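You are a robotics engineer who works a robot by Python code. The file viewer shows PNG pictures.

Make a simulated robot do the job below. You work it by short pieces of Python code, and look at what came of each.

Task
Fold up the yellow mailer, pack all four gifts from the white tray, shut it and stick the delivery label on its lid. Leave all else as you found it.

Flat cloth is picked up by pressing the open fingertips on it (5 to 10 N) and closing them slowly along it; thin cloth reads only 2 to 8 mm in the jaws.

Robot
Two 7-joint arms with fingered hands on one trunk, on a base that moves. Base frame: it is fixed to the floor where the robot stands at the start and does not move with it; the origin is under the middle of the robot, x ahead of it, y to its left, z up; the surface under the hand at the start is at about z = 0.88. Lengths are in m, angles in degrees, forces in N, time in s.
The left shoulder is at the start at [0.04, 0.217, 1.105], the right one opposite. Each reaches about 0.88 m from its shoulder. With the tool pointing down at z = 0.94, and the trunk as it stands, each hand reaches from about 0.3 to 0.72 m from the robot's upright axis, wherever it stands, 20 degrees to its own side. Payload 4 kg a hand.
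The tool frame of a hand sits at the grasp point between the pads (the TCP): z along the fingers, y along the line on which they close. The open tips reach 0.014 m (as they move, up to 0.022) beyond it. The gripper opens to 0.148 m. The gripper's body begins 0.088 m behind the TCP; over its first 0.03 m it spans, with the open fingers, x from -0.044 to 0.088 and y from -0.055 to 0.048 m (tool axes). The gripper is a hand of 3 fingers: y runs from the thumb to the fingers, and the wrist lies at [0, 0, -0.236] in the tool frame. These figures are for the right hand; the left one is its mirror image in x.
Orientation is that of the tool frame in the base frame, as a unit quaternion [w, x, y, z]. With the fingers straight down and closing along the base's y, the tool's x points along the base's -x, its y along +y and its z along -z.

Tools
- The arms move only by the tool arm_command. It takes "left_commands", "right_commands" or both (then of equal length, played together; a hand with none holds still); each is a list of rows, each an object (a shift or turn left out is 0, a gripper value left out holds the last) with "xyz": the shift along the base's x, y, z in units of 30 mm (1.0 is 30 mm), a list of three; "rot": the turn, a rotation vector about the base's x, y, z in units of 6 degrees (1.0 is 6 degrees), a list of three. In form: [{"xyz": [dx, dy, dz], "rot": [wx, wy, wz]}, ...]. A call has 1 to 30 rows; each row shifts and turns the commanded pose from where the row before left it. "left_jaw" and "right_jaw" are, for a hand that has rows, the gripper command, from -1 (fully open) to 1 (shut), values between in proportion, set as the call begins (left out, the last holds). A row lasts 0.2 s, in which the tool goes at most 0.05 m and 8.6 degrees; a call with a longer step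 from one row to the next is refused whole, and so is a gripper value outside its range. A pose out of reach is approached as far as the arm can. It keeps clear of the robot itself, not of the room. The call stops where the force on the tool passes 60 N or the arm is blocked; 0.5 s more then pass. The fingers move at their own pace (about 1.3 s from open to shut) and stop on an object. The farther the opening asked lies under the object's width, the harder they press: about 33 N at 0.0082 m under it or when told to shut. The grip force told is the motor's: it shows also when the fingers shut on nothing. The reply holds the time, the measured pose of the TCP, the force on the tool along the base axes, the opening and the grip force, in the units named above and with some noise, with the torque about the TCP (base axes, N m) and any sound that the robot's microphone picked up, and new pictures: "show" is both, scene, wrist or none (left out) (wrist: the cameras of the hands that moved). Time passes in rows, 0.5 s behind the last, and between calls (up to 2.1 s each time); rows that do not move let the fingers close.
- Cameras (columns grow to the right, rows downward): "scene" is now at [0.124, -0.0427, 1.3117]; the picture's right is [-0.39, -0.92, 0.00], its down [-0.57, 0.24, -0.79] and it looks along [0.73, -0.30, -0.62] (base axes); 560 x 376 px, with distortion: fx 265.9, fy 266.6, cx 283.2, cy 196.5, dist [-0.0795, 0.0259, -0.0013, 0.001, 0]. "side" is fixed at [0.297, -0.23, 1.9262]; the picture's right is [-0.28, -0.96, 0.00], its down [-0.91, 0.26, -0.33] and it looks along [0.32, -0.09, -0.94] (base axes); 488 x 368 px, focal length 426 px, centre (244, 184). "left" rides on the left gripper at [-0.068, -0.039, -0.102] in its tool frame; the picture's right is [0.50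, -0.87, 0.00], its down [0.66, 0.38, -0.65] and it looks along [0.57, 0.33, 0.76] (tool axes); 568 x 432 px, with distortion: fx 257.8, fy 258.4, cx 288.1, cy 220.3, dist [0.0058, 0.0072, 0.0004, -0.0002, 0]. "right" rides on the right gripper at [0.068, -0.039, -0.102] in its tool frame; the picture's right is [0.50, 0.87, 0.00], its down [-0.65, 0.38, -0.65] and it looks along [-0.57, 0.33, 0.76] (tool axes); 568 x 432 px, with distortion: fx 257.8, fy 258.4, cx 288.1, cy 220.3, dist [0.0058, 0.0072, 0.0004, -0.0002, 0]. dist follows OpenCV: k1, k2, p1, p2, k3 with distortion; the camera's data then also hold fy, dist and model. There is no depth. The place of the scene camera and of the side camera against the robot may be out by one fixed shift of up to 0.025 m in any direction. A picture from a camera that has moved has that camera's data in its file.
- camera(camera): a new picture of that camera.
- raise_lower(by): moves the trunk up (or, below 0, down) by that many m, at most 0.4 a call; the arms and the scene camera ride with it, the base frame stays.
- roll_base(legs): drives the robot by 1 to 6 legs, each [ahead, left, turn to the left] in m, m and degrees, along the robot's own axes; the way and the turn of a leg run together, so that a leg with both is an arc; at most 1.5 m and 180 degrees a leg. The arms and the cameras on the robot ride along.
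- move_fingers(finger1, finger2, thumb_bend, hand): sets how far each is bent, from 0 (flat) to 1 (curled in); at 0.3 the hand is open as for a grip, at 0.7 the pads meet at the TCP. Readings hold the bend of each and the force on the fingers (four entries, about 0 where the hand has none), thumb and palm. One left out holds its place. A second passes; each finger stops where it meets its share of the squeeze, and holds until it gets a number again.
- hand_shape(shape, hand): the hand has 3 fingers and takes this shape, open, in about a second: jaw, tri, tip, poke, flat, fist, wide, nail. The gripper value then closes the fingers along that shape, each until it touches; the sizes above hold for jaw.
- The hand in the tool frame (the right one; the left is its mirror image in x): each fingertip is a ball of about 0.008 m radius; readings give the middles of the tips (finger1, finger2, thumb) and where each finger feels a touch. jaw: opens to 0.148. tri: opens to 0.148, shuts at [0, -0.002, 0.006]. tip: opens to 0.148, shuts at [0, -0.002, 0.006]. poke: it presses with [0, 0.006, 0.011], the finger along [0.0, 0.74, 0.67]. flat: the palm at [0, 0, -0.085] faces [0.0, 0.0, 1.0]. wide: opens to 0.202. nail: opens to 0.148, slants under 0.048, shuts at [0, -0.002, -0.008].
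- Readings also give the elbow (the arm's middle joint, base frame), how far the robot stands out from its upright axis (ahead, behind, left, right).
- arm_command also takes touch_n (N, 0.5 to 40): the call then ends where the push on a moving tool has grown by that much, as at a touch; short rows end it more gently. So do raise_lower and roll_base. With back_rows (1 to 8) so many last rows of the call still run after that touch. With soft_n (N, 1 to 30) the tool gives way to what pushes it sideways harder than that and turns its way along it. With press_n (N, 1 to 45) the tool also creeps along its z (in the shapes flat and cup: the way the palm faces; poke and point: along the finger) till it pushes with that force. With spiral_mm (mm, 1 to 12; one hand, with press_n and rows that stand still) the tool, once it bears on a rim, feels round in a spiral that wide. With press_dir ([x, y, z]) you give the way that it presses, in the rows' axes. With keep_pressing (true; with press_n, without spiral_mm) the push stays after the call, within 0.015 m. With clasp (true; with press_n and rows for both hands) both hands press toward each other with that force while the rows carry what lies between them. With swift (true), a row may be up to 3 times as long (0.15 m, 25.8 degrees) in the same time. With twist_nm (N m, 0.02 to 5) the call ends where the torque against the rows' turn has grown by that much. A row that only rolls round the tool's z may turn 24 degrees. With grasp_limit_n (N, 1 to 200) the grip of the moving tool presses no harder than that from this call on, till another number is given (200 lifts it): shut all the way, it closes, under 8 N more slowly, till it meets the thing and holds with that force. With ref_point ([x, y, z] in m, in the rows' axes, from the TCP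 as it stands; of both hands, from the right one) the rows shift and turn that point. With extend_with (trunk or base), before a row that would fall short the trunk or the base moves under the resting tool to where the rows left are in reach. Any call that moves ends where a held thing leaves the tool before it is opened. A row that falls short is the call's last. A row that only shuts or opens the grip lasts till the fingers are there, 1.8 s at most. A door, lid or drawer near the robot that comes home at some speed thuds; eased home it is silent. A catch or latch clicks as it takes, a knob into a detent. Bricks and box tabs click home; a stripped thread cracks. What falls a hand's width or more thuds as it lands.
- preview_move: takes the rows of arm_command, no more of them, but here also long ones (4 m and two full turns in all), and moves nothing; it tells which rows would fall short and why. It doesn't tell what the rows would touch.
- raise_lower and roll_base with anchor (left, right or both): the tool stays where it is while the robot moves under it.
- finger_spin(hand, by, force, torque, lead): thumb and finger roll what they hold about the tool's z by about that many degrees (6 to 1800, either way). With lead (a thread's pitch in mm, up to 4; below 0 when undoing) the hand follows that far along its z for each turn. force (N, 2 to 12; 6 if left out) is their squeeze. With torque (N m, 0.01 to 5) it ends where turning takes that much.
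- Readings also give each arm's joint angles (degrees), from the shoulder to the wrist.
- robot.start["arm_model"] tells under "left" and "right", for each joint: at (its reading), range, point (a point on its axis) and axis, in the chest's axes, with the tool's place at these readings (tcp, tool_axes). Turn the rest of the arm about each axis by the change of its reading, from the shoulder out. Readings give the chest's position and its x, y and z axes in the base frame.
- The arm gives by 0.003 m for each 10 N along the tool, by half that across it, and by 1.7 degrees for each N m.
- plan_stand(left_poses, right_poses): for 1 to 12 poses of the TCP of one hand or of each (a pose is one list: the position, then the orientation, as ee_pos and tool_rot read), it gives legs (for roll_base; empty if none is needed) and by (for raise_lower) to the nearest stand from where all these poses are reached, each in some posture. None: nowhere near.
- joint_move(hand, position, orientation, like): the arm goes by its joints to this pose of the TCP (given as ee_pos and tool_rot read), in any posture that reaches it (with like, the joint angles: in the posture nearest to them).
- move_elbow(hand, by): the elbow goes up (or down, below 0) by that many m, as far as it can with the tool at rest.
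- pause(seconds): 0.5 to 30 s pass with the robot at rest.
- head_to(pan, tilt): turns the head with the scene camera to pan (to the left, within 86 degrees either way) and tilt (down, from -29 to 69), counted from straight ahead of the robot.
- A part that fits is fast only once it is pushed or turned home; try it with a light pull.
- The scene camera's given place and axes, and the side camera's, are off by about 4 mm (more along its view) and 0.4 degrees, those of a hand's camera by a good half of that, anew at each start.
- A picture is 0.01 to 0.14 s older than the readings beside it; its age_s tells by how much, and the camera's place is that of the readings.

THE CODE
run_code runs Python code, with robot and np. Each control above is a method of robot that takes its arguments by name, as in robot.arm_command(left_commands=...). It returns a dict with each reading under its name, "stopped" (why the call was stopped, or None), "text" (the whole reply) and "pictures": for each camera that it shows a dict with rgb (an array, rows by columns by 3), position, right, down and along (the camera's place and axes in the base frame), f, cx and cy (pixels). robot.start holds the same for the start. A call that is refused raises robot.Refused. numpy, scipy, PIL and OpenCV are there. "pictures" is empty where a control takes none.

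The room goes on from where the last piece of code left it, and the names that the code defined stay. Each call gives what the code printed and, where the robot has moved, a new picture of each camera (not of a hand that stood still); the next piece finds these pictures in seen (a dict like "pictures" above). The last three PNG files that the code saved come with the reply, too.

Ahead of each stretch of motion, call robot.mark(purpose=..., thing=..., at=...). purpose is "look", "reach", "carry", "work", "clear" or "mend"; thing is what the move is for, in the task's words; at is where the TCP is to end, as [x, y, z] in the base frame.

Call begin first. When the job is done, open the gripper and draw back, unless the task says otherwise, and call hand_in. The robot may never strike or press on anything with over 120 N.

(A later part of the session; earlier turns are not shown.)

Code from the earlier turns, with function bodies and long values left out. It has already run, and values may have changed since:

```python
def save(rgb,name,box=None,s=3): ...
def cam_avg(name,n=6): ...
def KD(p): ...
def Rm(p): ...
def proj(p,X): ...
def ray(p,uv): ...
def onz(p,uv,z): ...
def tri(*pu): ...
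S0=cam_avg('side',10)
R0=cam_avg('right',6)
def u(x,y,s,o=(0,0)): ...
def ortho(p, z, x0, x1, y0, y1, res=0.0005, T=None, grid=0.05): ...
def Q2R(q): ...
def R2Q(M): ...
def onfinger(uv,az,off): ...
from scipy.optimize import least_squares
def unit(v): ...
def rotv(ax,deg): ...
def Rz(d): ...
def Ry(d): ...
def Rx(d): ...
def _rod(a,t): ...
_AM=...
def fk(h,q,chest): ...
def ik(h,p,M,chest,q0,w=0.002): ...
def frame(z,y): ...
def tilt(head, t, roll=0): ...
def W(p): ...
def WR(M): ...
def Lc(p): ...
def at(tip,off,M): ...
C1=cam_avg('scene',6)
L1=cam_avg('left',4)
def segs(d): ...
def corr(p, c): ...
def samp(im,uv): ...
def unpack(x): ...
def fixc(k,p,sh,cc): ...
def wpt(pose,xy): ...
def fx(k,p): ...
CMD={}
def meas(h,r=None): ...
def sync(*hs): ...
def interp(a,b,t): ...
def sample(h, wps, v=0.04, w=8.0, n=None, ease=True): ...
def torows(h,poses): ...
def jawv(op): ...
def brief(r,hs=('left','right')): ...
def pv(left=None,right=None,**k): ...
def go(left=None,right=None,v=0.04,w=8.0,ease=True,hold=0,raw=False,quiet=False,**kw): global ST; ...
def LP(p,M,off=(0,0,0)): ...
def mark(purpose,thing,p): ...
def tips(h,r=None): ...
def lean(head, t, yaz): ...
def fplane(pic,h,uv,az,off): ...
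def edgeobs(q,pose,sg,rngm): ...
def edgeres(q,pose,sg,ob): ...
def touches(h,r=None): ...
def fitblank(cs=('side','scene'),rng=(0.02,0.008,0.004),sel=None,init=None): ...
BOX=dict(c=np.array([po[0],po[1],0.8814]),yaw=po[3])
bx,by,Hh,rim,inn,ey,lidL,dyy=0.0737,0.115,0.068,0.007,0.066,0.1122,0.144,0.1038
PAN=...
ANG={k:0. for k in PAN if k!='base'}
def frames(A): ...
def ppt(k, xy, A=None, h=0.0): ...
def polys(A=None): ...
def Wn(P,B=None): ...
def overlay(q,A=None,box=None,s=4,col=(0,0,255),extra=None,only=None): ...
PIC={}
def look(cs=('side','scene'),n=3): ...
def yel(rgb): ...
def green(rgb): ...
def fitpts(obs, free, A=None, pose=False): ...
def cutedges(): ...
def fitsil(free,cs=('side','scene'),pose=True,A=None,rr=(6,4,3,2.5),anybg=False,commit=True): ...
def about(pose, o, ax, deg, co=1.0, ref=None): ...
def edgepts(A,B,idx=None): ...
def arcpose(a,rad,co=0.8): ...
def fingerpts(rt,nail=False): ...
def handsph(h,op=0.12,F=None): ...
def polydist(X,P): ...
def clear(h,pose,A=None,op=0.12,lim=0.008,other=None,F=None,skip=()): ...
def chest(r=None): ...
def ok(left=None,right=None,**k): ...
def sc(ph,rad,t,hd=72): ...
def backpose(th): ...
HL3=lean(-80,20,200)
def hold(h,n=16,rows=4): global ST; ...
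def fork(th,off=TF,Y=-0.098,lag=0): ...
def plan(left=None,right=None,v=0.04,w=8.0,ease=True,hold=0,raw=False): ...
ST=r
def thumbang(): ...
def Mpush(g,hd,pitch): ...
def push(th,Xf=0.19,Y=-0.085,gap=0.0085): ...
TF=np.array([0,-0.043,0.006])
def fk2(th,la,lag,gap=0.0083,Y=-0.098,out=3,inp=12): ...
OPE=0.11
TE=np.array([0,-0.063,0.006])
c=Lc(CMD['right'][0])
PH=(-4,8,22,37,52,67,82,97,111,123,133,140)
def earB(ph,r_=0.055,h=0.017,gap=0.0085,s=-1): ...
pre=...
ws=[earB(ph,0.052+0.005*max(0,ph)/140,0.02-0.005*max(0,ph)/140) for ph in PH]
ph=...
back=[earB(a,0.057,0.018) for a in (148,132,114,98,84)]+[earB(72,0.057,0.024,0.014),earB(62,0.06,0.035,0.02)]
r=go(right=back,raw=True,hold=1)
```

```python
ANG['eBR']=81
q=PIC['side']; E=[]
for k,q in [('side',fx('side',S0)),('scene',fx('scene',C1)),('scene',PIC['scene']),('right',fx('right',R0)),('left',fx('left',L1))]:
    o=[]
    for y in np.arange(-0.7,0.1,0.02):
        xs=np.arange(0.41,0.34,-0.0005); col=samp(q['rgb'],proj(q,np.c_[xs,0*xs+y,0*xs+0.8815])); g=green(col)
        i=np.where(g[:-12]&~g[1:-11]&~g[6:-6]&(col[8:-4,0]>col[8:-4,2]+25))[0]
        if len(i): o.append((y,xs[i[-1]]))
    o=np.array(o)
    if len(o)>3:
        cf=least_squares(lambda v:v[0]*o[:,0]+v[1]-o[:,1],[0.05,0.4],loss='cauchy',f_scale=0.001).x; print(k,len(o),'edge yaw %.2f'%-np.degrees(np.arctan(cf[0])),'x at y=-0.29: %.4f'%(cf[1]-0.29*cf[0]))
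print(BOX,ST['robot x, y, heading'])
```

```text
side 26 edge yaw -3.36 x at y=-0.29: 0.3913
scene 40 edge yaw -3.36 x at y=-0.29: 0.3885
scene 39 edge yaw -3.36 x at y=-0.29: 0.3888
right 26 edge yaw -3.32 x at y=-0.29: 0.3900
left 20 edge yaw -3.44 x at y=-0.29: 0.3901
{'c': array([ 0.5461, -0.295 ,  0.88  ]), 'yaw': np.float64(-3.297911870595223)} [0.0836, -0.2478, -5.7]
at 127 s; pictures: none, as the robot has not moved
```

```python
import inspect
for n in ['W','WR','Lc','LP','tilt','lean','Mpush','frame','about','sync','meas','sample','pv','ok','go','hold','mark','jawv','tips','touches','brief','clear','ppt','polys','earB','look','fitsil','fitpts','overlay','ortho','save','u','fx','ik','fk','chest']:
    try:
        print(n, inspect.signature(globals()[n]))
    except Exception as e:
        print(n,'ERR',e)
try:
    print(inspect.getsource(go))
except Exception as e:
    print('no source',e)
look(['scene','side','left','right'])
for c in ['scene','side','right']:
    save(PIC[c]['rgb'],c+'_now',None,2)
print(ANG,BOX)
```

```text
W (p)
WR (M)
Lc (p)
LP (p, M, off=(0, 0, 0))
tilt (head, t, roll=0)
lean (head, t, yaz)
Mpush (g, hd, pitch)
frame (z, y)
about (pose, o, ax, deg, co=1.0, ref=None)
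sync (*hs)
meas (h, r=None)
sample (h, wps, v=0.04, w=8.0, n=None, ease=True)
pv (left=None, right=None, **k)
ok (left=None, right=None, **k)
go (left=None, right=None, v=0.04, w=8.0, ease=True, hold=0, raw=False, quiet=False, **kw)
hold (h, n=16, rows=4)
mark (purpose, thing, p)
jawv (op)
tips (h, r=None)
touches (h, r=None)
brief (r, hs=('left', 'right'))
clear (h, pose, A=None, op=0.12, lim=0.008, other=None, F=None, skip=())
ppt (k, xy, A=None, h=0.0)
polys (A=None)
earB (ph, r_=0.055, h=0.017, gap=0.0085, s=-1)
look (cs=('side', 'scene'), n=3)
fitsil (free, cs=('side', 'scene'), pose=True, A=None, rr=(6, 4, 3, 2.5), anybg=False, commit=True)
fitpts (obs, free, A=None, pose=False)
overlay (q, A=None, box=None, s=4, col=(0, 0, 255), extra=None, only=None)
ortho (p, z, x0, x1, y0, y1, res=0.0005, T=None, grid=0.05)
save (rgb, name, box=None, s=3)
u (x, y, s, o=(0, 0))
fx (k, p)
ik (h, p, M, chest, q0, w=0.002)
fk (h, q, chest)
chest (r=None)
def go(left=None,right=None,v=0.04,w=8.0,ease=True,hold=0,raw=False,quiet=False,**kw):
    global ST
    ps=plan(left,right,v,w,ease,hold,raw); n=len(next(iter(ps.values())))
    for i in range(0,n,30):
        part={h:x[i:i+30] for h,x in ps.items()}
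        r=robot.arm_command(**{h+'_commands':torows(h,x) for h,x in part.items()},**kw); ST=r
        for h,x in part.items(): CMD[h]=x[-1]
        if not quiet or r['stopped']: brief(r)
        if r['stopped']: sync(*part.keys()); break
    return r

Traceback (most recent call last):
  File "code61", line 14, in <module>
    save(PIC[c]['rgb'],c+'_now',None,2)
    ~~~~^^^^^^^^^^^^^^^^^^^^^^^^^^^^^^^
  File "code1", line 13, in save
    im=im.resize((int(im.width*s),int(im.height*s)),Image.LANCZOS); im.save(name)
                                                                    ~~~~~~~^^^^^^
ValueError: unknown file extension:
at 127 s; pictures: none, as the robot has not moved
```

```python
for c in ['scene','side','right']:
    save(PIC[c]['rgb'],c+'_now.png',None,2)
print(ANG,BOX)
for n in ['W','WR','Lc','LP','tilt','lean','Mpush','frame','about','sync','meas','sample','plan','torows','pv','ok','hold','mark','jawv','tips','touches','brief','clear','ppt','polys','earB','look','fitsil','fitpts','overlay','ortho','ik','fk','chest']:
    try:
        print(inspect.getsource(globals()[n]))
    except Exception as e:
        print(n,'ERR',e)
```

```text
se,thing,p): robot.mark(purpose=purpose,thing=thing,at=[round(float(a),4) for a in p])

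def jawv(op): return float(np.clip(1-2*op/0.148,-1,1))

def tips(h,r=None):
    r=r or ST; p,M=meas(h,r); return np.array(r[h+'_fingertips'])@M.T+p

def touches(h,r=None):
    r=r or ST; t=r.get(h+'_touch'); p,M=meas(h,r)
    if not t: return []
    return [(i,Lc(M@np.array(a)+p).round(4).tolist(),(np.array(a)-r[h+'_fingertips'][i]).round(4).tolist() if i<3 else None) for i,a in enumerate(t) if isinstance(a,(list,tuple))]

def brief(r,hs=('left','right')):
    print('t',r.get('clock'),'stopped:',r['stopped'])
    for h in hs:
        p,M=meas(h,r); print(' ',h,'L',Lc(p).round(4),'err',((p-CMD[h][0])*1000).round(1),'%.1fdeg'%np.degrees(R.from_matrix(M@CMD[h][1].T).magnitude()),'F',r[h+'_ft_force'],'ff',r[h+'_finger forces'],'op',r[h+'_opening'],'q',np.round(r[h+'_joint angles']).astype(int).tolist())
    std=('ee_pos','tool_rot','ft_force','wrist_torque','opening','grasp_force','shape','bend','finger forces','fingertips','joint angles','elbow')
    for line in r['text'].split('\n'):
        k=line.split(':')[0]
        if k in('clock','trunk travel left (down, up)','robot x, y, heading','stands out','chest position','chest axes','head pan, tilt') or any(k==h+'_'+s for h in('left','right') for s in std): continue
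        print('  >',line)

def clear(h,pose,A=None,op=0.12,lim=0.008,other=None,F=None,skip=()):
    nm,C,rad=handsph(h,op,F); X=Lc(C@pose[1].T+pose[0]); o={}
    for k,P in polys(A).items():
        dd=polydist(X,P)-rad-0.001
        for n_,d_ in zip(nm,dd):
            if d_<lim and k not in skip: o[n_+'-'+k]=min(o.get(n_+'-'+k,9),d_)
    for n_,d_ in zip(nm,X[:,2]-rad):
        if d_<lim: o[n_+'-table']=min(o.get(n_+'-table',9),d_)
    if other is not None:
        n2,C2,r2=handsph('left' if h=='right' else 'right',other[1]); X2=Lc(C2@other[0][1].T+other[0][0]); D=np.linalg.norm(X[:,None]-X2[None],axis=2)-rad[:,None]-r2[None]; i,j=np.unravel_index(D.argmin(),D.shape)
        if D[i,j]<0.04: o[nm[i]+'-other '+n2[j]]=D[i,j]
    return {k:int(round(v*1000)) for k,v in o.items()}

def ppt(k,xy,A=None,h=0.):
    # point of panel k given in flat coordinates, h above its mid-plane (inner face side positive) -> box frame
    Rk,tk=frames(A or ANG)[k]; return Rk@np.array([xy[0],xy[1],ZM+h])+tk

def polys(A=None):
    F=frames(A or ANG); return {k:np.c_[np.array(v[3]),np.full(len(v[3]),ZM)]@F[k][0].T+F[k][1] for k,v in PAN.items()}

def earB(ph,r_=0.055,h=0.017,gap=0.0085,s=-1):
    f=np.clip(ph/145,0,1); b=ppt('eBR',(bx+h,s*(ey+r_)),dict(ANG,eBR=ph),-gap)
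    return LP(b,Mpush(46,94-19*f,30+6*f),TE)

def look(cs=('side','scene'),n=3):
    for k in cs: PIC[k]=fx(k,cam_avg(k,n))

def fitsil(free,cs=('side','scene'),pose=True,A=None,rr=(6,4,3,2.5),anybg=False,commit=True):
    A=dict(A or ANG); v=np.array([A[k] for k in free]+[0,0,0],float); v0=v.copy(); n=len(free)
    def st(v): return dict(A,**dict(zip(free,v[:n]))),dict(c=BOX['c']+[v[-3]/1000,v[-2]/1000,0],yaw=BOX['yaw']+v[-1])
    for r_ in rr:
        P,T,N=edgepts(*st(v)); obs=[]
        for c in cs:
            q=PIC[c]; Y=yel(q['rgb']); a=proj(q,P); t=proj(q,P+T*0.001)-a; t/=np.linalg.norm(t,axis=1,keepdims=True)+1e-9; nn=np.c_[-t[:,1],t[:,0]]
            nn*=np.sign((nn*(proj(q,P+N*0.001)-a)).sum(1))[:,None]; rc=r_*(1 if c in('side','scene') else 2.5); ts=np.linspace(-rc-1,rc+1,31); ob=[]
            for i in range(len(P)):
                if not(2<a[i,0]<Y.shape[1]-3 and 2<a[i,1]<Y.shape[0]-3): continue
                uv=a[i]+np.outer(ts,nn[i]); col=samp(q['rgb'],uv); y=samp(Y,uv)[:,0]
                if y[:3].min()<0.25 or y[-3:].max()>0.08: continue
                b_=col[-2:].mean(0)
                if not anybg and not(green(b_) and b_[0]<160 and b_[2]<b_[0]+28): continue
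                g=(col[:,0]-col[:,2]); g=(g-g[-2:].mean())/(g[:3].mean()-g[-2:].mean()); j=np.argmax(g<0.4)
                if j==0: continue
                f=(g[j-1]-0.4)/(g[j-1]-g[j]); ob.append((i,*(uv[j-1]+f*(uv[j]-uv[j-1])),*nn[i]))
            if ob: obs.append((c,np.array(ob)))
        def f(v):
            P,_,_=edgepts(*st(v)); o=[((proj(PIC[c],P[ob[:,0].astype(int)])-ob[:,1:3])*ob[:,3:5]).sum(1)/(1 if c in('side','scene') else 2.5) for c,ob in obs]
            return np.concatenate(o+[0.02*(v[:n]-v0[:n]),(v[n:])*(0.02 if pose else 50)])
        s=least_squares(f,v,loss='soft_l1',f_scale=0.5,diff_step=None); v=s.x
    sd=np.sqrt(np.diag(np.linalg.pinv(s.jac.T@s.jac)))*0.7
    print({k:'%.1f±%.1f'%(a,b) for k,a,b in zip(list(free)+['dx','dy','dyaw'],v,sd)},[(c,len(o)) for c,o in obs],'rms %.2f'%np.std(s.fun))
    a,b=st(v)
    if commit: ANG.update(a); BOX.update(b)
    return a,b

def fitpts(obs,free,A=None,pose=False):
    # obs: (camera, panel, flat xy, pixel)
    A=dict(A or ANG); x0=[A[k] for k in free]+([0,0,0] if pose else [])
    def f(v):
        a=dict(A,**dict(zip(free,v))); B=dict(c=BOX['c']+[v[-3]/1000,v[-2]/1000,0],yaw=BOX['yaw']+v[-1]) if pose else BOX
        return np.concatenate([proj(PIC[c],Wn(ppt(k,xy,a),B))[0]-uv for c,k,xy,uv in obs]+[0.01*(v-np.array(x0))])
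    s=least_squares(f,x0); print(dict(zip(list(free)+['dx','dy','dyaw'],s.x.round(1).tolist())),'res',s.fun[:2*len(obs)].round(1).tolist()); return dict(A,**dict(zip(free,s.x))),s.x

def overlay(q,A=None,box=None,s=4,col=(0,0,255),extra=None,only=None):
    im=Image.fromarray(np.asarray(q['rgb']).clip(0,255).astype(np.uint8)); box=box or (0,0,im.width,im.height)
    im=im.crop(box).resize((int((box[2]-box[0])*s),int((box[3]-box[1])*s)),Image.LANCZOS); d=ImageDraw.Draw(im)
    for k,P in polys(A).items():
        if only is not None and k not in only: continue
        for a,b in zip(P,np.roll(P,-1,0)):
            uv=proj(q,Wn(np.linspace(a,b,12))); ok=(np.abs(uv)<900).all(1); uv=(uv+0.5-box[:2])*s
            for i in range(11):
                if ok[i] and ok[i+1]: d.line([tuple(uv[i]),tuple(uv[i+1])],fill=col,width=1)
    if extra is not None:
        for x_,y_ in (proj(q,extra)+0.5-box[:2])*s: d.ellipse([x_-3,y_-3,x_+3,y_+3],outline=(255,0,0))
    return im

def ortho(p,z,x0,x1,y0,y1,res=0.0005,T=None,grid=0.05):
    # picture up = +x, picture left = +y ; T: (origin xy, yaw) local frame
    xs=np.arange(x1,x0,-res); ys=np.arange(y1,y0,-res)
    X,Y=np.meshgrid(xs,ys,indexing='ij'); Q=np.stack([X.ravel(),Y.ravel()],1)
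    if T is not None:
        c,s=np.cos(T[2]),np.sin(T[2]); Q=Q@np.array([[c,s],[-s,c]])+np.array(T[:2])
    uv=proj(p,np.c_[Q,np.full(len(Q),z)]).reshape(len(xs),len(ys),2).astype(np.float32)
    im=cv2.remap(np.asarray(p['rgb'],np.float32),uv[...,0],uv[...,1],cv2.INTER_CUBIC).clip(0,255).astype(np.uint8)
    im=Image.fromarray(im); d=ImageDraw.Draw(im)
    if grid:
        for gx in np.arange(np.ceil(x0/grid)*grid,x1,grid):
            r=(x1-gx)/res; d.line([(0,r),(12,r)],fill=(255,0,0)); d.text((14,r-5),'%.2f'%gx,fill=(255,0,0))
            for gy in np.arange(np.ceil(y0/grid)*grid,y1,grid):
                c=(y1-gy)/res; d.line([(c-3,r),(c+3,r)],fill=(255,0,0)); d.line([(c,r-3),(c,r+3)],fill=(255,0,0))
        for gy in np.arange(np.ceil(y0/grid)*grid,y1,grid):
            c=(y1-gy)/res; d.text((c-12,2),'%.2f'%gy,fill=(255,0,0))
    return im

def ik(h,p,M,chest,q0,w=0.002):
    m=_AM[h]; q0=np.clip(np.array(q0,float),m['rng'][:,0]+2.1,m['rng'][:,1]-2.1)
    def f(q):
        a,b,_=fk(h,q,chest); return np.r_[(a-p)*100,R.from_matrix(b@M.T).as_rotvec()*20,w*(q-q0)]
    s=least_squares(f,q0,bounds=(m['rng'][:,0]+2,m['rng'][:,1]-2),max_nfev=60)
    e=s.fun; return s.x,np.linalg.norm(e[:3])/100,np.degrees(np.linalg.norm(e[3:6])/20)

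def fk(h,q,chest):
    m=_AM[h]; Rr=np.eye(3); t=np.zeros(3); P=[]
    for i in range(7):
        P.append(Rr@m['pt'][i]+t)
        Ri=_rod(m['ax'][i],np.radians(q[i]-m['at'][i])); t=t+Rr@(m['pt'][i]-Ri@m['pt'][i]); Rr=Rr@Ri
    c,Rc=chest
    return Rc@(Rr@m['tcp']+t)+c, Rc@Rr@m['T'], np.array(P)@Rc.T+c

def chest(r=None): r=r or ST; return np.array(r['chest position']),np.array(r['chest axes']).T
at 127 s; pictures: scene_now.png, side_now.png, right_now.png
```

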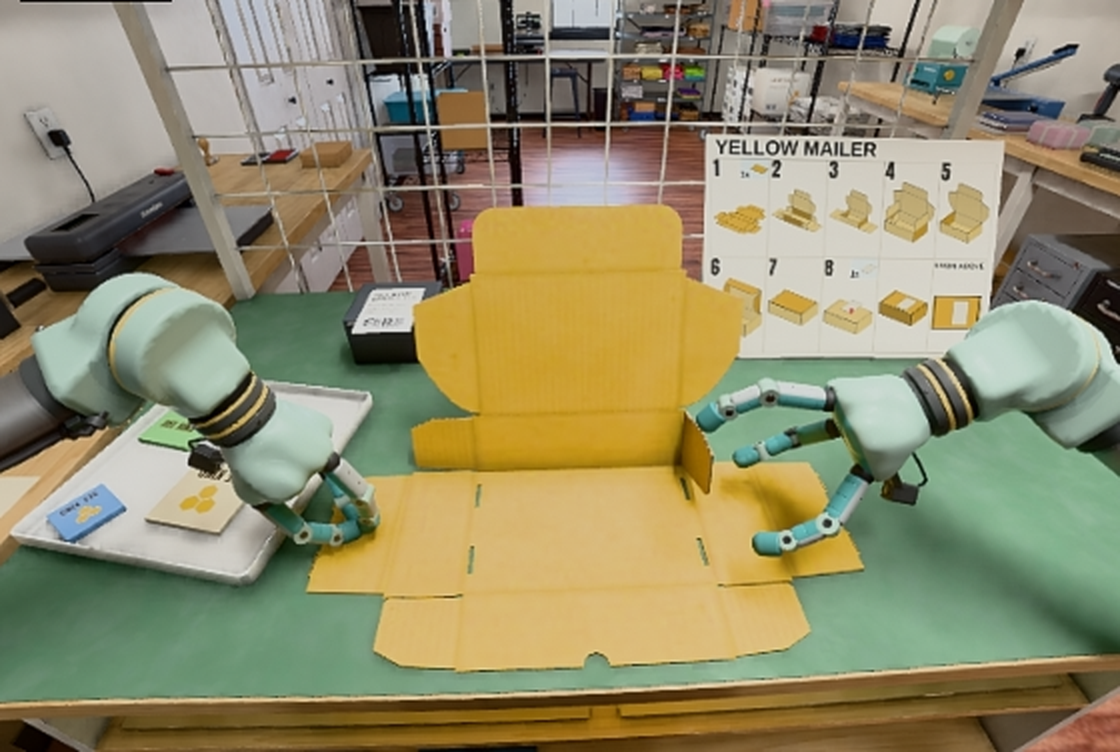

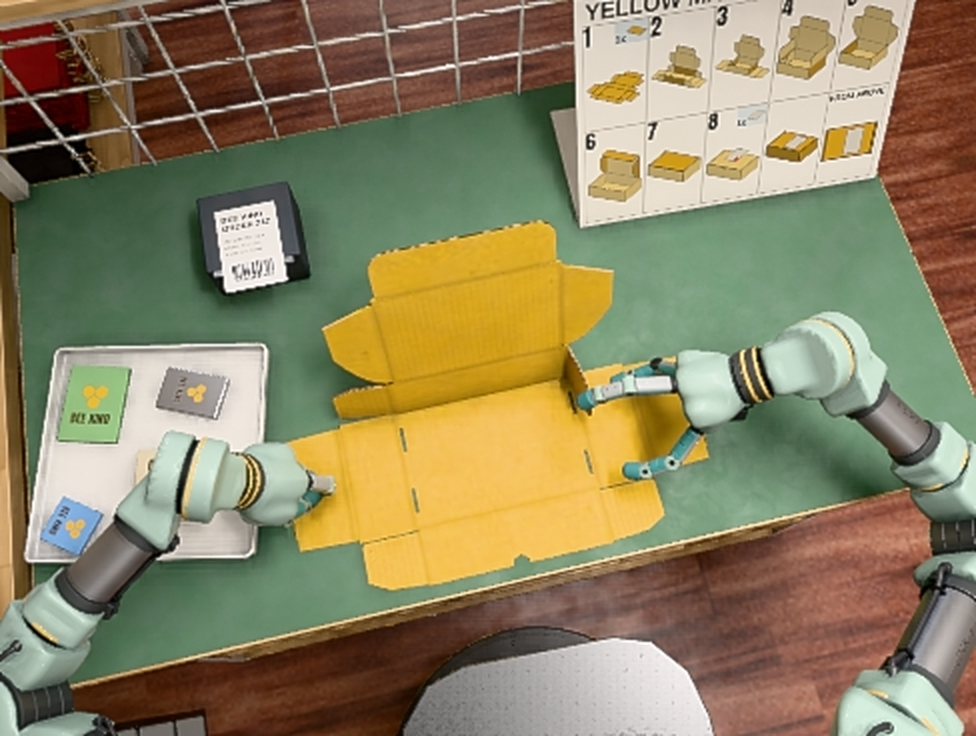

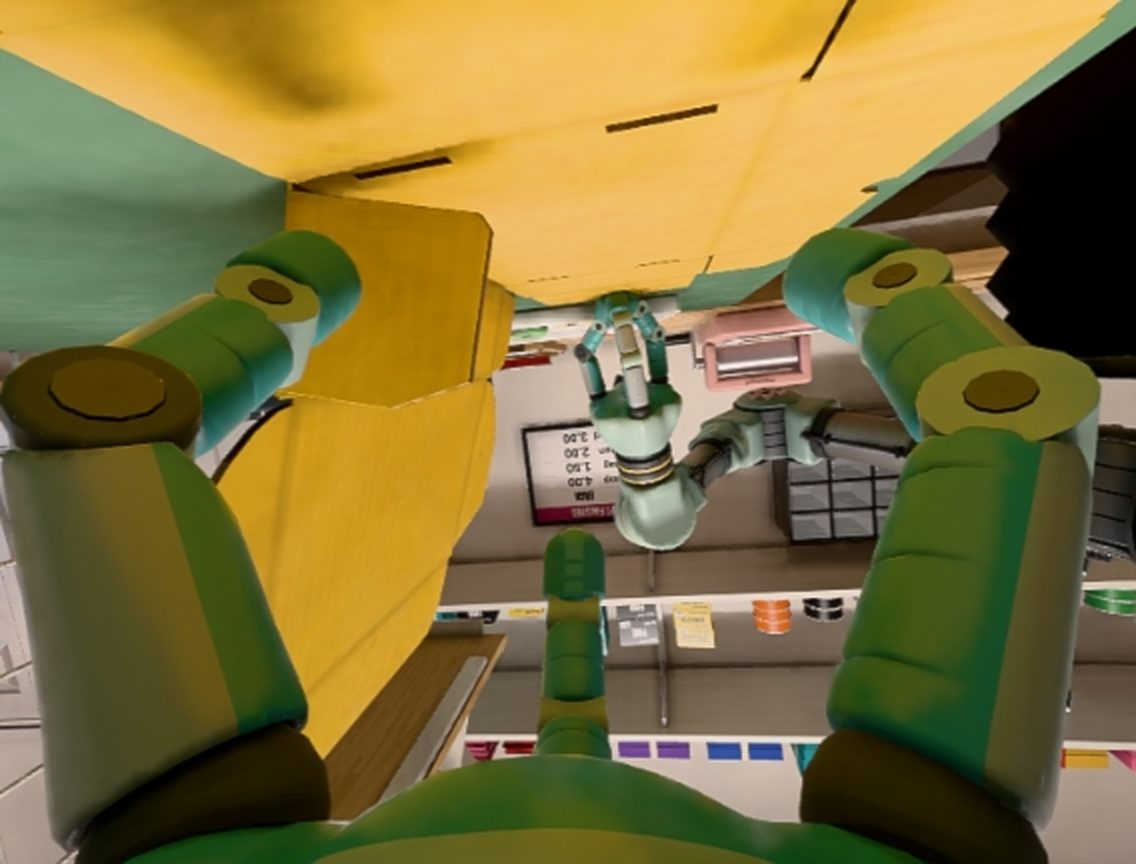

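```python
for op in (0,0.03,0.06,0.09,0.12,0.148):
    P=fingerpts(op/2+0.008); d=P[-1]-P[-2]; print(op,np.round(P,4).tolist(),'distal slant %.0f'%np.degrees(np.arctan2(-d[0],d[1])))
print(_AM['right']['rng'].tolist(),_AM['left']['rng'].tolist())
print({k:(v[1],v[2],np.round(v[3],4).tolist()) for k,v in PAN.items() if k in('outR','rimR','innR','eFR','front')})
print('TE',TE,'TF',TF)
def Mh(hd,pitch,g=0):
    # tool z at heading hd, pitched down; y up for g=0, g>0 rolls y toward the left of the heading
    a,p=np.radians(hd),np.radians(pitch); z=np.array([np.cos(a)*np.cos(p),np.sin(a)*np.cos(p),-np.sin(p)]); up=np.array([np.cos(a)*np.sin(p),np.sin(a)*np.sin(p),np.cos(p)])
    return frame(z,up)@Rz(-g)
print(Mh(90,0,46).round(2),Mpush(46,90,0).round(2))
def tipo(h,k,op):
    r=op/2+0.008; sx=1 if h=='right' else -1
    return np.array({'f1':(sx*0.866*r,0.5*r,0.006),'f2':(-sx*0.866*r,0.5*r,0.006),'th':(0,-r,0.006)}[k])
c0,Rc0=chest(); qR=ST['right_joint angles']
keys={'front0':LP((-0.13,-0.03,-0.01),Mh(50,0,20)),'front0b':LP((-0.13,-0.03,-0.01),Mh(65,10,20)),'front138':LP((-0.04,-0.03,0.045),Mh(45,45,20)),
 'earF0':LP((-0.09,-0.167,0.02),Mh(86,30,74),tipo('right','f1',0.11)),'earF160':LP((-0.05,-0.06,0.025),Mh(105,40,74),tipo('right','f1',0.11)),
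 'side0':LP((-0.062,-0.245,-0.01),Mh(45,5,0),tipo('right','f2',0.07)),'side45':LP((0.04,-0.21,0.08),Mh(90,18,0),tipo('right','f2',0.07)),'side90':LP((0,-0.11,0.09),Mh(90,22,0)),'sideEnd':LP((0,-0.111,0.04),Mh(90,90,0)),'earB0':earB(0),'earB160':earB(160)}
for D in (0.465,0.5,0.53,0.57):
    ch=(c0-(D-0.465)*Rc0[:,0],Rc0); print('D',D)
    for k,(p,M) in keys.items():
        q,e,a=ik('right',p,M,ch,qR); el=Lc(fk('right',q,ch)[2][3]); print('  ',k,q.round().astype(int).tolist(),'err %.0f mm %.0f deg'%(e*1000,a),'elbow',el.round(2))
```

```text
0 [[0.035, -0.085], [0.0407, -0.0392], [0.022, -0.0112], [0.008, 0.006]] distal slant 39
0.03 [[0.035, -0.085], [0.0458, -0.0408], [0.0329, -0.0123], [0.023, 0.006]] distal slant 28
0.06 [[0.035, -0.085], [0.0509, -0.0424], [0.0439, -0.0135], [0.038, 0.006]] distal slant 17
0.09 [[0.035, -0.085], [0.0561, -0.0439], [0.0548, -0.0147], [0.053, 0.006]] distal slant 5
0.12 [[0.035, -0.085], [0.0612, -0.0455], [0.0658, -0.0159], [0.068, 0.006]] distal slant -6
0.148 [[0.035, -0.085], [0.066, -0.047], [0.076, -0.017], [0.082, 0.006]] distal slant -15
[[-66.0, 170.0], [-23.0, 147.0], [-147.0, 147.0], [2.0, 144.0], [-164.0, 164.0], [-164.0, 164.0], [-172.0, 172.0]] [[-66.0, 170.0], [-23.0, 147.0], [-147.0, 147.0], [2.0, 144.0], [-164.0, 164.0], [-164.0, 164.0], [-172.0, 172.0]]
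{'front': ((-0.0737, 0), (0, 1), [[-0.0737, -0.1122], [-0.0737, 0.1122], [-0.1418, 0.1122], [-0.1418, -0.1122]]), 'eFR': ((0, -0.1122), (-1, 0), [[-0.0768, -0.1122], [-0.0768, -0.1817], [-0.1235, -0.1817], [-0.1365, -0.1575], [-0.1395, -0.1122]]), 'outR': ((0, -0.115), (-1, 0), [[-0.0745, -0.115], [0.0745, -0.115], [0.0745, -0.183], [-0.0745, -0.183]]), 'rimR': ((0, -0.183), (-1, 0), [[-0.0715, -0.183], [0.0715, -0.183], [0.0715, -0.19], [-0.0715, -0.19]]), 'innR': ((0, -0.19), (-1, 0), [[-0.0714, -0.19], [0.0714, -0.19], [0.0683, -0.256], [-0.0683, -0.256]])}
TE [ 0.    -0.063  0.006] TF [ 0.    -0.043  0.006]
[[-0.69 -0.72  0.  ]
 [ 0.    0.    1.  ]
 [-0.72  0.69  0.  ]] [[-0.69 -0.72  0.  ]
 [ 0.    0.    1.  ]
 [-0.72  0.69 -0.  ]]
D 0.465
   front0 [12, 53, -63, 141, -38, -26, 63] err 0 mm 0 deg elbow [-0.38 -0.47 -0.01]
   front0b [-5, 28, -13, 140, -124, 62, 110] err 0 mm 0 deg elbow [-0.44 -0.36 -0.1 ]
   front138 [57, 34, -53, 141, -162, 108, 166] err 0 mm 0 deg elbow [-0.17 -0.39  0.07]
   earF0 [46, 59, -39, 112, -84, 78, 35] err 0 mm 0 deg elbow [-0.28 -0.5   0.1 ]
   earF160 [68, 35, -58, 98, -95, 92, 30] err 0 mm 0 deg elbow [-0.15 -0.39  0.12]
   side0 [-27, 62, -5, 126, -25, 16, 65] err 0 mm 0 deg elbow [-0.5  -0.51  0.06]
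   side45 [49, 57, -42, 86, -71, 93, 77] err 0 mm 0 deg elbow [-0.27 -0.5   0.1 ]
   side90 [53, 49, -43, 101, -79, 79, 103] err 0 mm 0 deg elbow [-0.23 -0.46  0.09]
   sideEnd [90, 30, -80, 104, -131, 123, 120] err 0 mm 0 deg elbow [-0.11 -0.36  0.23]
   earB0 [60, 46, -49, 85, -86, 95, 37] err 0 mm 0 deg elbow [-0.2  -0.45  0.11]
   earB160 [56, 41, -48, 117, -115, 76, 88] err 0 mm 0 deg elbow [-0.19 -0.42  0.08]
D 0.5
   front0 [19, 52, -64, 137, -36, -24, 66] err 0 mm 0 deg elbow [-0.39 -0.47 -0.  ]
   front0b [1, 30, -15, 135, -122, 60, 111] err 0 mm 0 deg elbow [-0.44 -0.37 -0.1 ]
   front138 [54, 31, -46, 134, -162, 109, 157] err 0 mm 0 deg elbow [-0.2  -0.37  0.05]
   earF0 [51, 55, -42, 104, -86, 82, 31] err 0 mm 0 deg elbow [-0.29 -0.49  0.1 ]
   earF160 [71, 32, -60, 89, -95, 95, 23] err 0 mm 0 deg elbow [-0.17 -0.38  0.13]
   side0 [-18, 50, 1, 122, -70, 29, 102] err 0 mm 0 deg elbow [-0.53 -0.47 -0.01]
   side45 [54, 52, -44, 77, -75, 99, 73] err 0 mm 0 deg elbow [-0.27 -0.48  0.1 ]
   side90 [57, 45, -45, 92, -81, 84, 98] err 0 mm 0 deg elbow [-0.24 -0.45  0.09]
   sideEnd [91, 28, -82, 96, -130, 122, 114] err 0 mm 0 deg elbow [-0.14 -0.35  0.24]
   earB0 [65, 42, -52, 74, -88, 99, 31] err 0 mm 0 deg elbow [-0.21 -0.43  0.12]
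   earB160 [59, 39, -50, 109, -112, 75, 82] err 0 mm 0 deg elbow [-0.21 -0.41  0.09]
D 0.53
   front0 [24, 51, -65, 133, -36, -22, 68] err 0 mm 0 deg elbow [-0.4  -0.46  0.  ]
   front0b [6, 31, -18, 129, -119, 57, 111] err 0 mm 0 deg elbow [-0.44 -0.37 -0.09]
   front138 [53, 28, -43, 128, -162, 109, 150] err 0 mm 0 deg elbow [-0.23 -0.36  0.04]
   earF0 [54, 51, -44, 97, -87, 85, 27] err 0 mm 0 deg elbow [-0.3  -0.47  0.1 ]
   earF160 [73, 29, -62, 80, -95, 98, 16] err 0 mm 0 deg elbow [-0.18 -0.36  0.14]
   side0 [-11, 51, -5, 118, -69, 28, 103] err 0 mm 0 deg elbow [-0.53 -0.48 -0.01]
   side45 [59, 47, -46, 67, -78, 104, 68] err 0 mm 0 deg elbow [-0.28 -0.45  0.11]
   side90 [60, 41, -46, 84, -82, 87, 93] err 0 mm 0 deg elbow [-0.25 -0.43  0.1 ]
   sideEnd [92, 25, -84, 87, -129, 120, 109] err 0 mm 0 deg elbow [-0.16 -0.33  0.24]
   earB0 [69, 38, -55, 63, -89, 103, 24] err 0 mm 0 deg elbow [-0.22 -0.41  0.13]
   earB160 [61, 36, -51, 101, -109, 75, 77] err 0 mm 0 deg elbow [-0.23 -0.4   0.09]
D 0.57
   front0 [29, 50, -66, 127, -36, -19, 72] err 0 mm 0 deg elbow [-0.41 -0.46  0.01]
   front0b [14, 32, -22, 122, -114, 54, 110] err 0 mm 0 deg elbow [-0.45 -0.38 -0.08]
   front138 [55, 27, -43, 119, -158, 103, 147] err 0 mm 0 deg elbow [-0.26 -0.35  0.05]
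   earF0 [59, 47, -47, 86, -88, 89, 21] err 0 mm 0 deg elbow [-0.31 -0.45  0.11]
   earF160 [77, 24, -64, 65, -95, 102, 7] err 0 mm 0 deg elbow [-0.21 -0.33  0.16]
   side0 [-2, 47, -6, 112, -78, 35, 107] err 0 mm 0 deg elbow [-0.53 -0.45 -0.03]
   side45 [66, 41, -50, 51, -83, 112, 59] err 0 mm 0 deg elbow [-0.28 -0.42  0.12]
   side90 [65, 36, -48, 71, -84, 93, 86] err 0 mm 0 deg elbow [-0.26 -0.4   0.11]
   sideEnd [93, 21, -86, 75, -128, 118, 102] err 0 mm 0 deg elbow [-0.19 -0.31  0.25]
   earB0 [75, 30, -59, 44, -92, 111, 12] err 0 mm 0 deg elbow [-0.23 -0.36  0.15]
   earB160 [65, 33, -53, 90, -106, 76, 70] err 0 mm 0 deg elbow [-0.25 -0.38  0.11]
at 127 s; pictures: none, as the robot has not moved
```

```python
mark('reach','yellow mailer',meas('right')[0])
r=robot.roll_base(legs=[[-0.16,0,0]],anchor='both'); ST=r; brief(r); print(r['robot x, y, heading'],r['chest position'],r['left_elbow'],r['right_elbow'])
```

```text
t 131.2 stopped: None
  left L [-0.0002  0.2256  0.0173] err [ 0.3 -0.7 12.1] 0.2deg F [2.3, 2.2, 29.6] ff [0.1, 0.1, 0.1, 0.0, 0.1, 0.1] op 0.0002 q [83, 38, -73, 70, -117, 103, 21]
  right L [-0.0097 -0.1385  0.0794] err [-0.4  0.4 -1.6] 0.3deg F [-0.4, -0.1, 1.5] ff [0.0, 0.0, 0.0, 0.0, 0.0, 0.0] op 0.1099 q [73, 35, -55, 61, -92, 97, 32]
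  > left_still pressing with: 30
[-0.0773, -0.231, -5.3] [-0.0748, -0.2303, 1.1048] [0.3046, 0.1527, 1.0777] [0.2289, -0.6647, 1.0294]
at 131 s; pictures: scene, side
```

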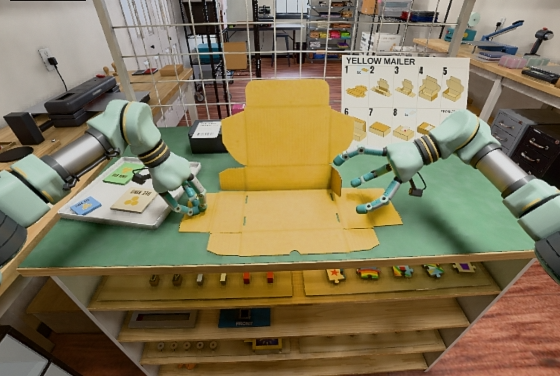

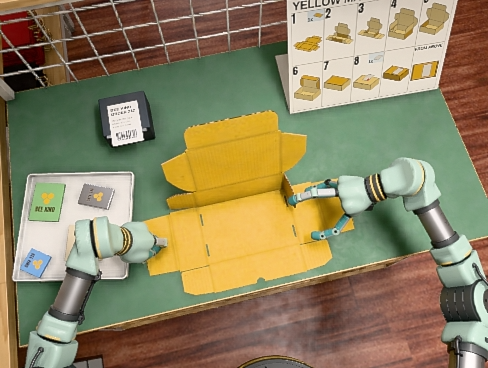

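```python
look(); fitsil(['back','lid','dustR','dustL','eBL'])
sync('right')
def chk(h,wps,op,A=None,lim=0.01,other=None,skip=(),v=0.02,w=5,ops=None):
    ps=sample(h,wps,v=v,w=w,ease=False); ch=chest(); q=np.array(ST[h+'_joint angles']); worst={}
    for i,p in enumerate(ps):
        o_=op if ops is None else ops(i/max(1,len(ps)-1))
        for k,d in clear(h,p,A,o_,lim,other,skip=skip).items():
            if d<worst.get(k,(99,))[0]: worst[k]=(d,i)
    print(h,len(ps),'steps; near:',worst)
MD=lean(0,0,120)
wR=[LP((-0.025,-0.105,0.115),Mh(86,58,44)),LP((-0.008,-0.03,0.10),lean(90,8,122)),LP((0.008,-0.003,0.06),MD),LP((0.013,0,0.021),MD)]
chk('right',wR,0.148)
wL=[LP((0,0.222,0.055),HL3)]
pv(left=wL,right=wR,v=0.03,w=7)
```

```text
{'back': '72.7±0.8', 'lid': '-3.5±1.1', 'dustR': '6.8±1.3', 'dustL': '1.7±1.3', 'eBL': '-8.1±1.1', 'dx': '-0.1±0.2', 'dy': '0.6±0.2', 'dyaw': '0.0±0.1'} [('side', 240), ('scene', 185)] rms 0.45
right 15 steps; near: {'thT-eBR': (2, 7), 'thd-eBR': (6, 7), 'f1d-base': (9, 14), 'f1T-base': (5, 14), 'f2d-base': (9, 14), 'f2T-base': (5, 14), 'thd-base': (9, 14), 'thT-base': (5, 14), 'f1T-front': (6, 14), 'f1T-table': (8, 14), 'f2T-table': (8, 14), 'thT-table': (8, 14)}
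preview 12 rows: every row is in reach
left fingertips at the last pose, as now bent (base frame): [[0.552, -0.071, 0.925], [0.555, -0.08, 0.926], [0.561, -0.073, 0.925]]
right fingertips at the last pose, as now bent (base frame): [[0.495, -0.292, 0.896], [0.593, -0.243, 0.895], [0.586, -0.352, 0.895]]
at 131 s; pictures: scene, side
```

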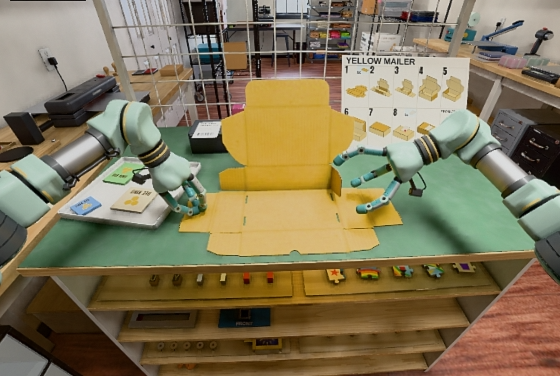

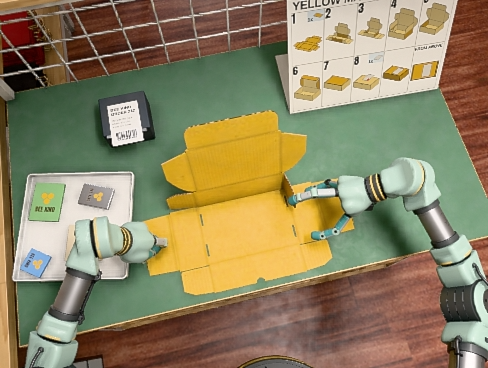

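```python
wR=[LP((-0.032,-0.105,0.12),Mh(86,58,44)),LP((-0.015,-0.025,0.11),lean(90,8,122)),LP((0.007,-0.002,0.06),MD),LP((0.013,0,0.02),MD)]
chk('right',wR,0.148)
ok(left=wL,right=wR,v=0.03,w=7)
mark('reach','yellow mailer',wR[-1][0])
r=go(left=wL,right=wR,v=0.03,w=7,right_jaw=-1)
print(Lc(tips('right')).round(4))
```

```text
right 16 steps; near: {'f1d-base': (8, 15), 'f1T-base': (4, 15), 'f2d-base': (8, 15), 'f2T-base': (4, 15), 'thd-base': (8, 15), 'thT-base': (4, 15), 'f1d-front': (9, 15), 'f1T-front': (5, 15), 'f1T-table': (7, 15), 'f2T-table': (7, 15), 'thT-table': (7, 15)}
preview 12 rows: every row is in reach
left fingertips at the last pose, as now bent (base frame): [[0.552, -0.071, 0.925], [0.555, -0.08, 0.926], [0.561, -0.073, 0.925]]
right fingertips at the last pose, as now bent (base frame): [[0.495, -0.292, 0.895], [0.592, -0.243, 0.894], [0.586, -0.352, 0.894]]
t 135.0 stopped: None
  left L [-0.0015  0.2212  0.0484] err [-1.6 -0.7 -6.6] 1.1deg F [-0.6, 0.7, -0.3] ff [0.0, 0.0, 0.0, 0.0, 0.0, 0.0] op 0.0 q [88, 37, -75, 70, -117, 108, 22]
  right L [0.0143 0.0019 0.0201] err [1.4 1.8 0.1] 0.3deg F [-0.3, -0.2, -0.2] ff [0.1, 0.0, 0.1, 0.0, 0.0, 0.0] op 0.1476 q [94, -5, -93, 34, -121, 112, 60]
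  > left joints allow a turn about the tool's z of: [190.0, -170.0]
  > right joints allow a turn about the tool's z of: [120.0, -230.0]
[[-0.0675  0.0019  0.0147]
 [ 0.055   0.0721  0.0135]
 [ 0.0549 -0.069   0.014 ]]
at 135 s; pictures: scene, right, left, side
```

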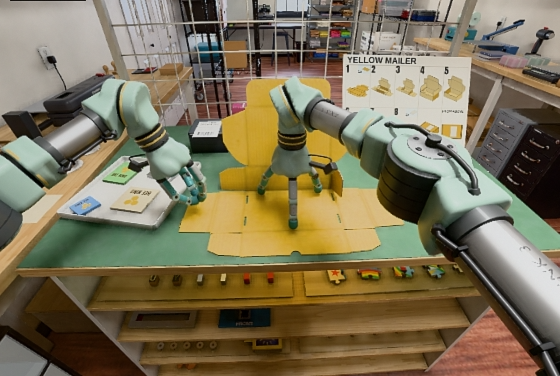

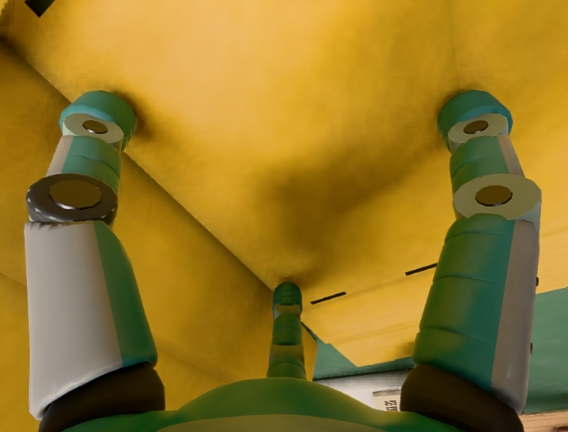

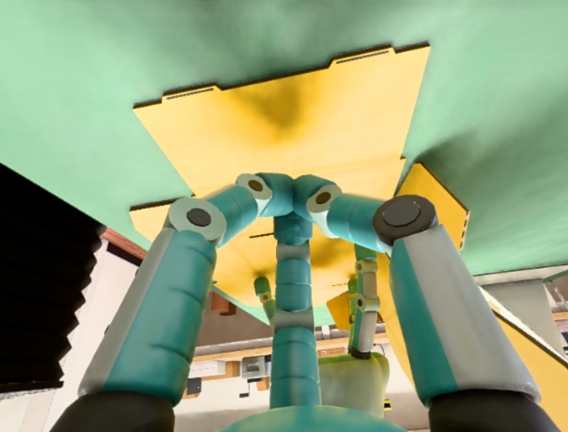

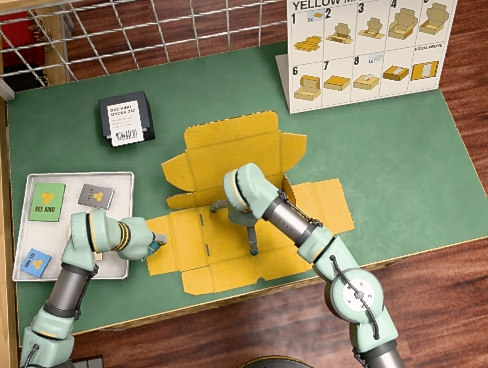

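```python
sync()
pL,ML=CMD['left']
for d in (0,0.03,0.06,0.08,0.107):
    print(d,clear('left',(pL+WR(np.eye(3))@[d,0,0],ML),op=0.0,lim=0.03,skip=('innL','rimL','outL')),clear('left',(pL+WR(np.eye(3))@[d,0,0],ML),op=0.0,lim=-1,other=(CMD['right'],0.148)))
look()
im=ortho(PIC['side'],0.88,-0.25,0.15,-0.35,0.35,res=0.0007,T=(BOX['c'][0],BOX['c'][1],np.radians(BOX['yaw']))); im.save('o.png')
```

```text
0 {} {}
0.03 {} {}
0.06 {} {}
0.08 {'f2d-eBL': 27, 'f2T-eBL': 28} {}
0.107 {'f2m-eBL': 25, 'f2d-eBL': 20, 'f2T-eBL': 23} {}
at 135 s; pictures: o.png
```

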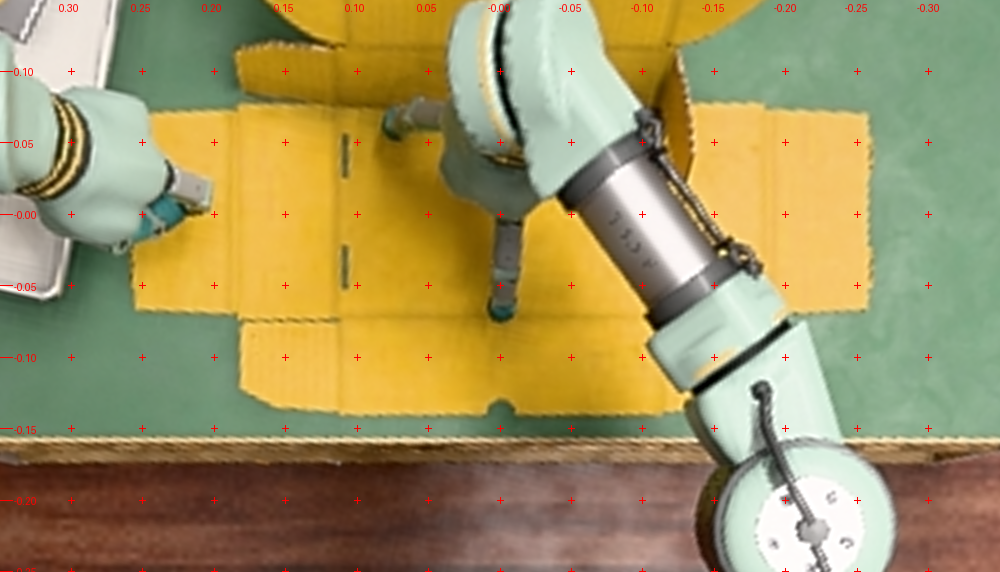

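```python
p0,M0=CMD['right']; d=WR(np.eye(3))@[-1,0,0]
steps=np.array([0,0,0,0,0.006,0.012,0.016,0.019,0.019,0.017,0.013,0.006]); print(steps.sum())
ps=[(p0+d*s,M0) for s in np.cumsum(steps)]
ok(right=ps,raw=True)
mark('work','yellow mailer',ps[-1][0]-[0,0,0.005])
r=go(right=ps,raw=True,press_n=11,press_dir=[0,0,-1]); sync('right'); print(touches('right'))
BOX0=dict(BOX); BOX['c']=BOX['c']+d*0.108
look(); fitsil(['back','lid','dustR','dustL','eBL'])
im=ortho(PIC['side'],0.88,-0.2,0.2,-0.35,0.35,res=0.0007,T=(BOX['c'][0],BOX['c'][1],np.radians(BOX['yaw']))); im.save('o.png')
```

```text
0.10800000000000001
preview 12 rows: every row is in reach
right fingertips at the last pose, as now bent (base frame): [[0.367, -0.285, 0.895], [0.494, -0.221, 0.894], [0.486, -0.363, 0.894]]
t 138.0 stopped: None
  left L [-0.002   0.2216  0.0495] err [-0.4  0.4  1.1] 0.0deg F [0.8, 0.7, 0.0] ff [0.0, 0.0, 0.1, 0.0, 0.0, 0.0] op 0.0 q [87, 37, -75, 70, -117, 108, 22]
  right L [-0.0946  0.0009  0.0161] err [-1.  -0.9 -4. ] 0.5deg F [3.1, -0.6, 13.1] ff [4.7, 3.4, 0.0, 0.1, 4.9, 0.0] op 0.1479 q [93, 11, -89, 81, -124, 112, 91]
  > right_touch: [[0.07, 0.0399, 0.0117], [-0.0714, 0.0409, 0.0119], [-0.0005, -0.0818, 0.0115]]
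  > right joints allow a turn about the tool's z of: [100.0, -270.0]
[(0, [-0.1752, 0.0006, 0.0042], [-0.0001, -0.0001, 0.0043]), (1, [-0.0531, 0.0719, 0.0043], [-0.0017, 0.0001, 0.0059]), (2, [-0.0534, -0.0698, 0.0046], [-0.0007, -0.0001, 0.0055])]
{'back': '70.3±1.3', 'lid': '10.4±1.7', 'dustR': '-15.6±1.7', 'dustL': '-5.3±1.8', 'eBL': '-3.5±1.8', 'dx': '25.0±0.7', 'dy': '-1.8±0.3', 'dyaw': '-1.1±0.2'} [('side', 91), ('scene', 126)] rms 0.64
at 138 s; pictures: scene, right, side, o.png
```

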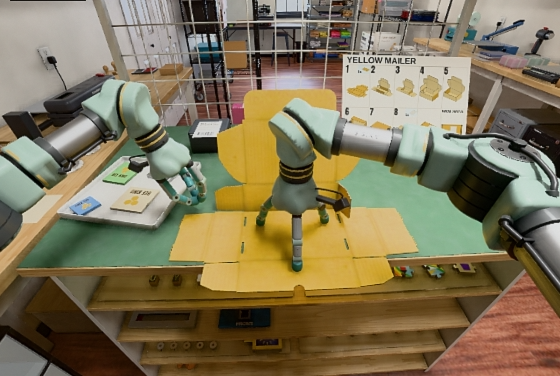

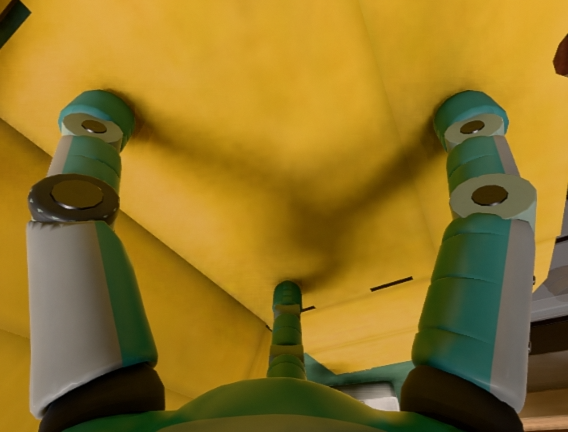

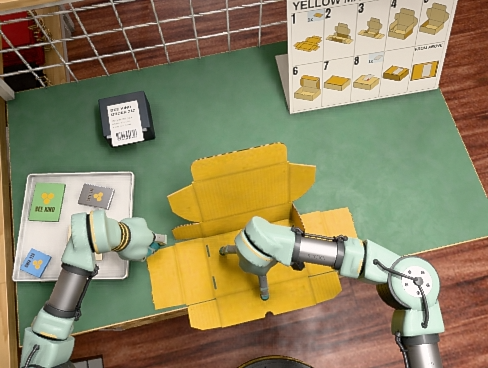

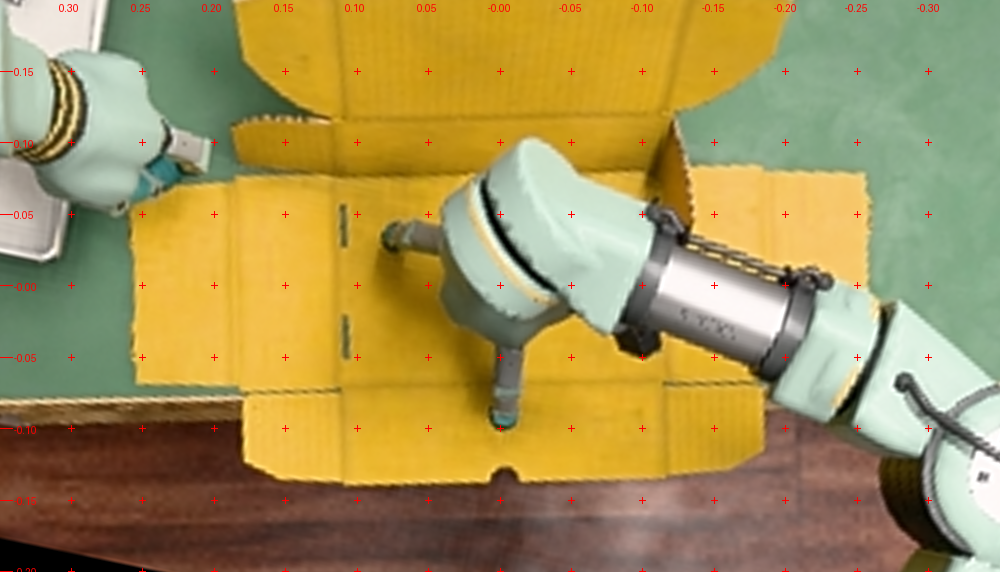

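```python
ANG.update(back=72.7,lid=-3.5,dustR=6.8,dustL=1.7,eBL=-8)
BOX['c']=BOX['c']+WR(np.eye(3))@[0.003,0,0]
fitsil(['back','lid','dustR','dustL','eBL','front'],anybg=True)
fitsil(['back','lid','dustR','dustL','eBL','front'],anybg=True,rr=(3,2.5))
overlay(PIC['side'],None,(130,130,380,345),4).save('a.png'); overlay(PIC['scene'],None,(150,70,440,310),4).save('b.png')
print(BOX, 'edge X',Lc([0.390,-0.29,0.88]))
```

```text
{'back': '70.6±0.8', 'lid': '-2.5±1.0', 'dustR': '7.2±1.2', 'dustL': '0.6±1.2', 'eBL': '-8.5±1.1', 'front': '8.9±9.6', 'dx': '1.1±0.3', 'dy': '-0.3±0.2', 'dyaw': '1.3±0.1'} [('side', 210), ('scene', 202)] rms 0.61
{'back': '70.6±0.8', 'lid': '-2.5±1.0', 'dustR': '7.1±1.2', 'dustL': '0.6±1.2', 'eBL': '-8.5±1.1', 'front': '9.1±9.4', 'dx': '0.0±0.3', 'dy': '0.0±0.2', 'dyaw': '-0.0±0.1'} [('side', 210), ('scene', 202)] rms 0.61
{'c': array([ 0.4672, -0.2906,  0.88  ]), 'yaw': np.float64(-3.1139078853158764)} edge X [-0.0771 -0.0036  0.    ]
at 138 s; pictures: a.png, b.png
```

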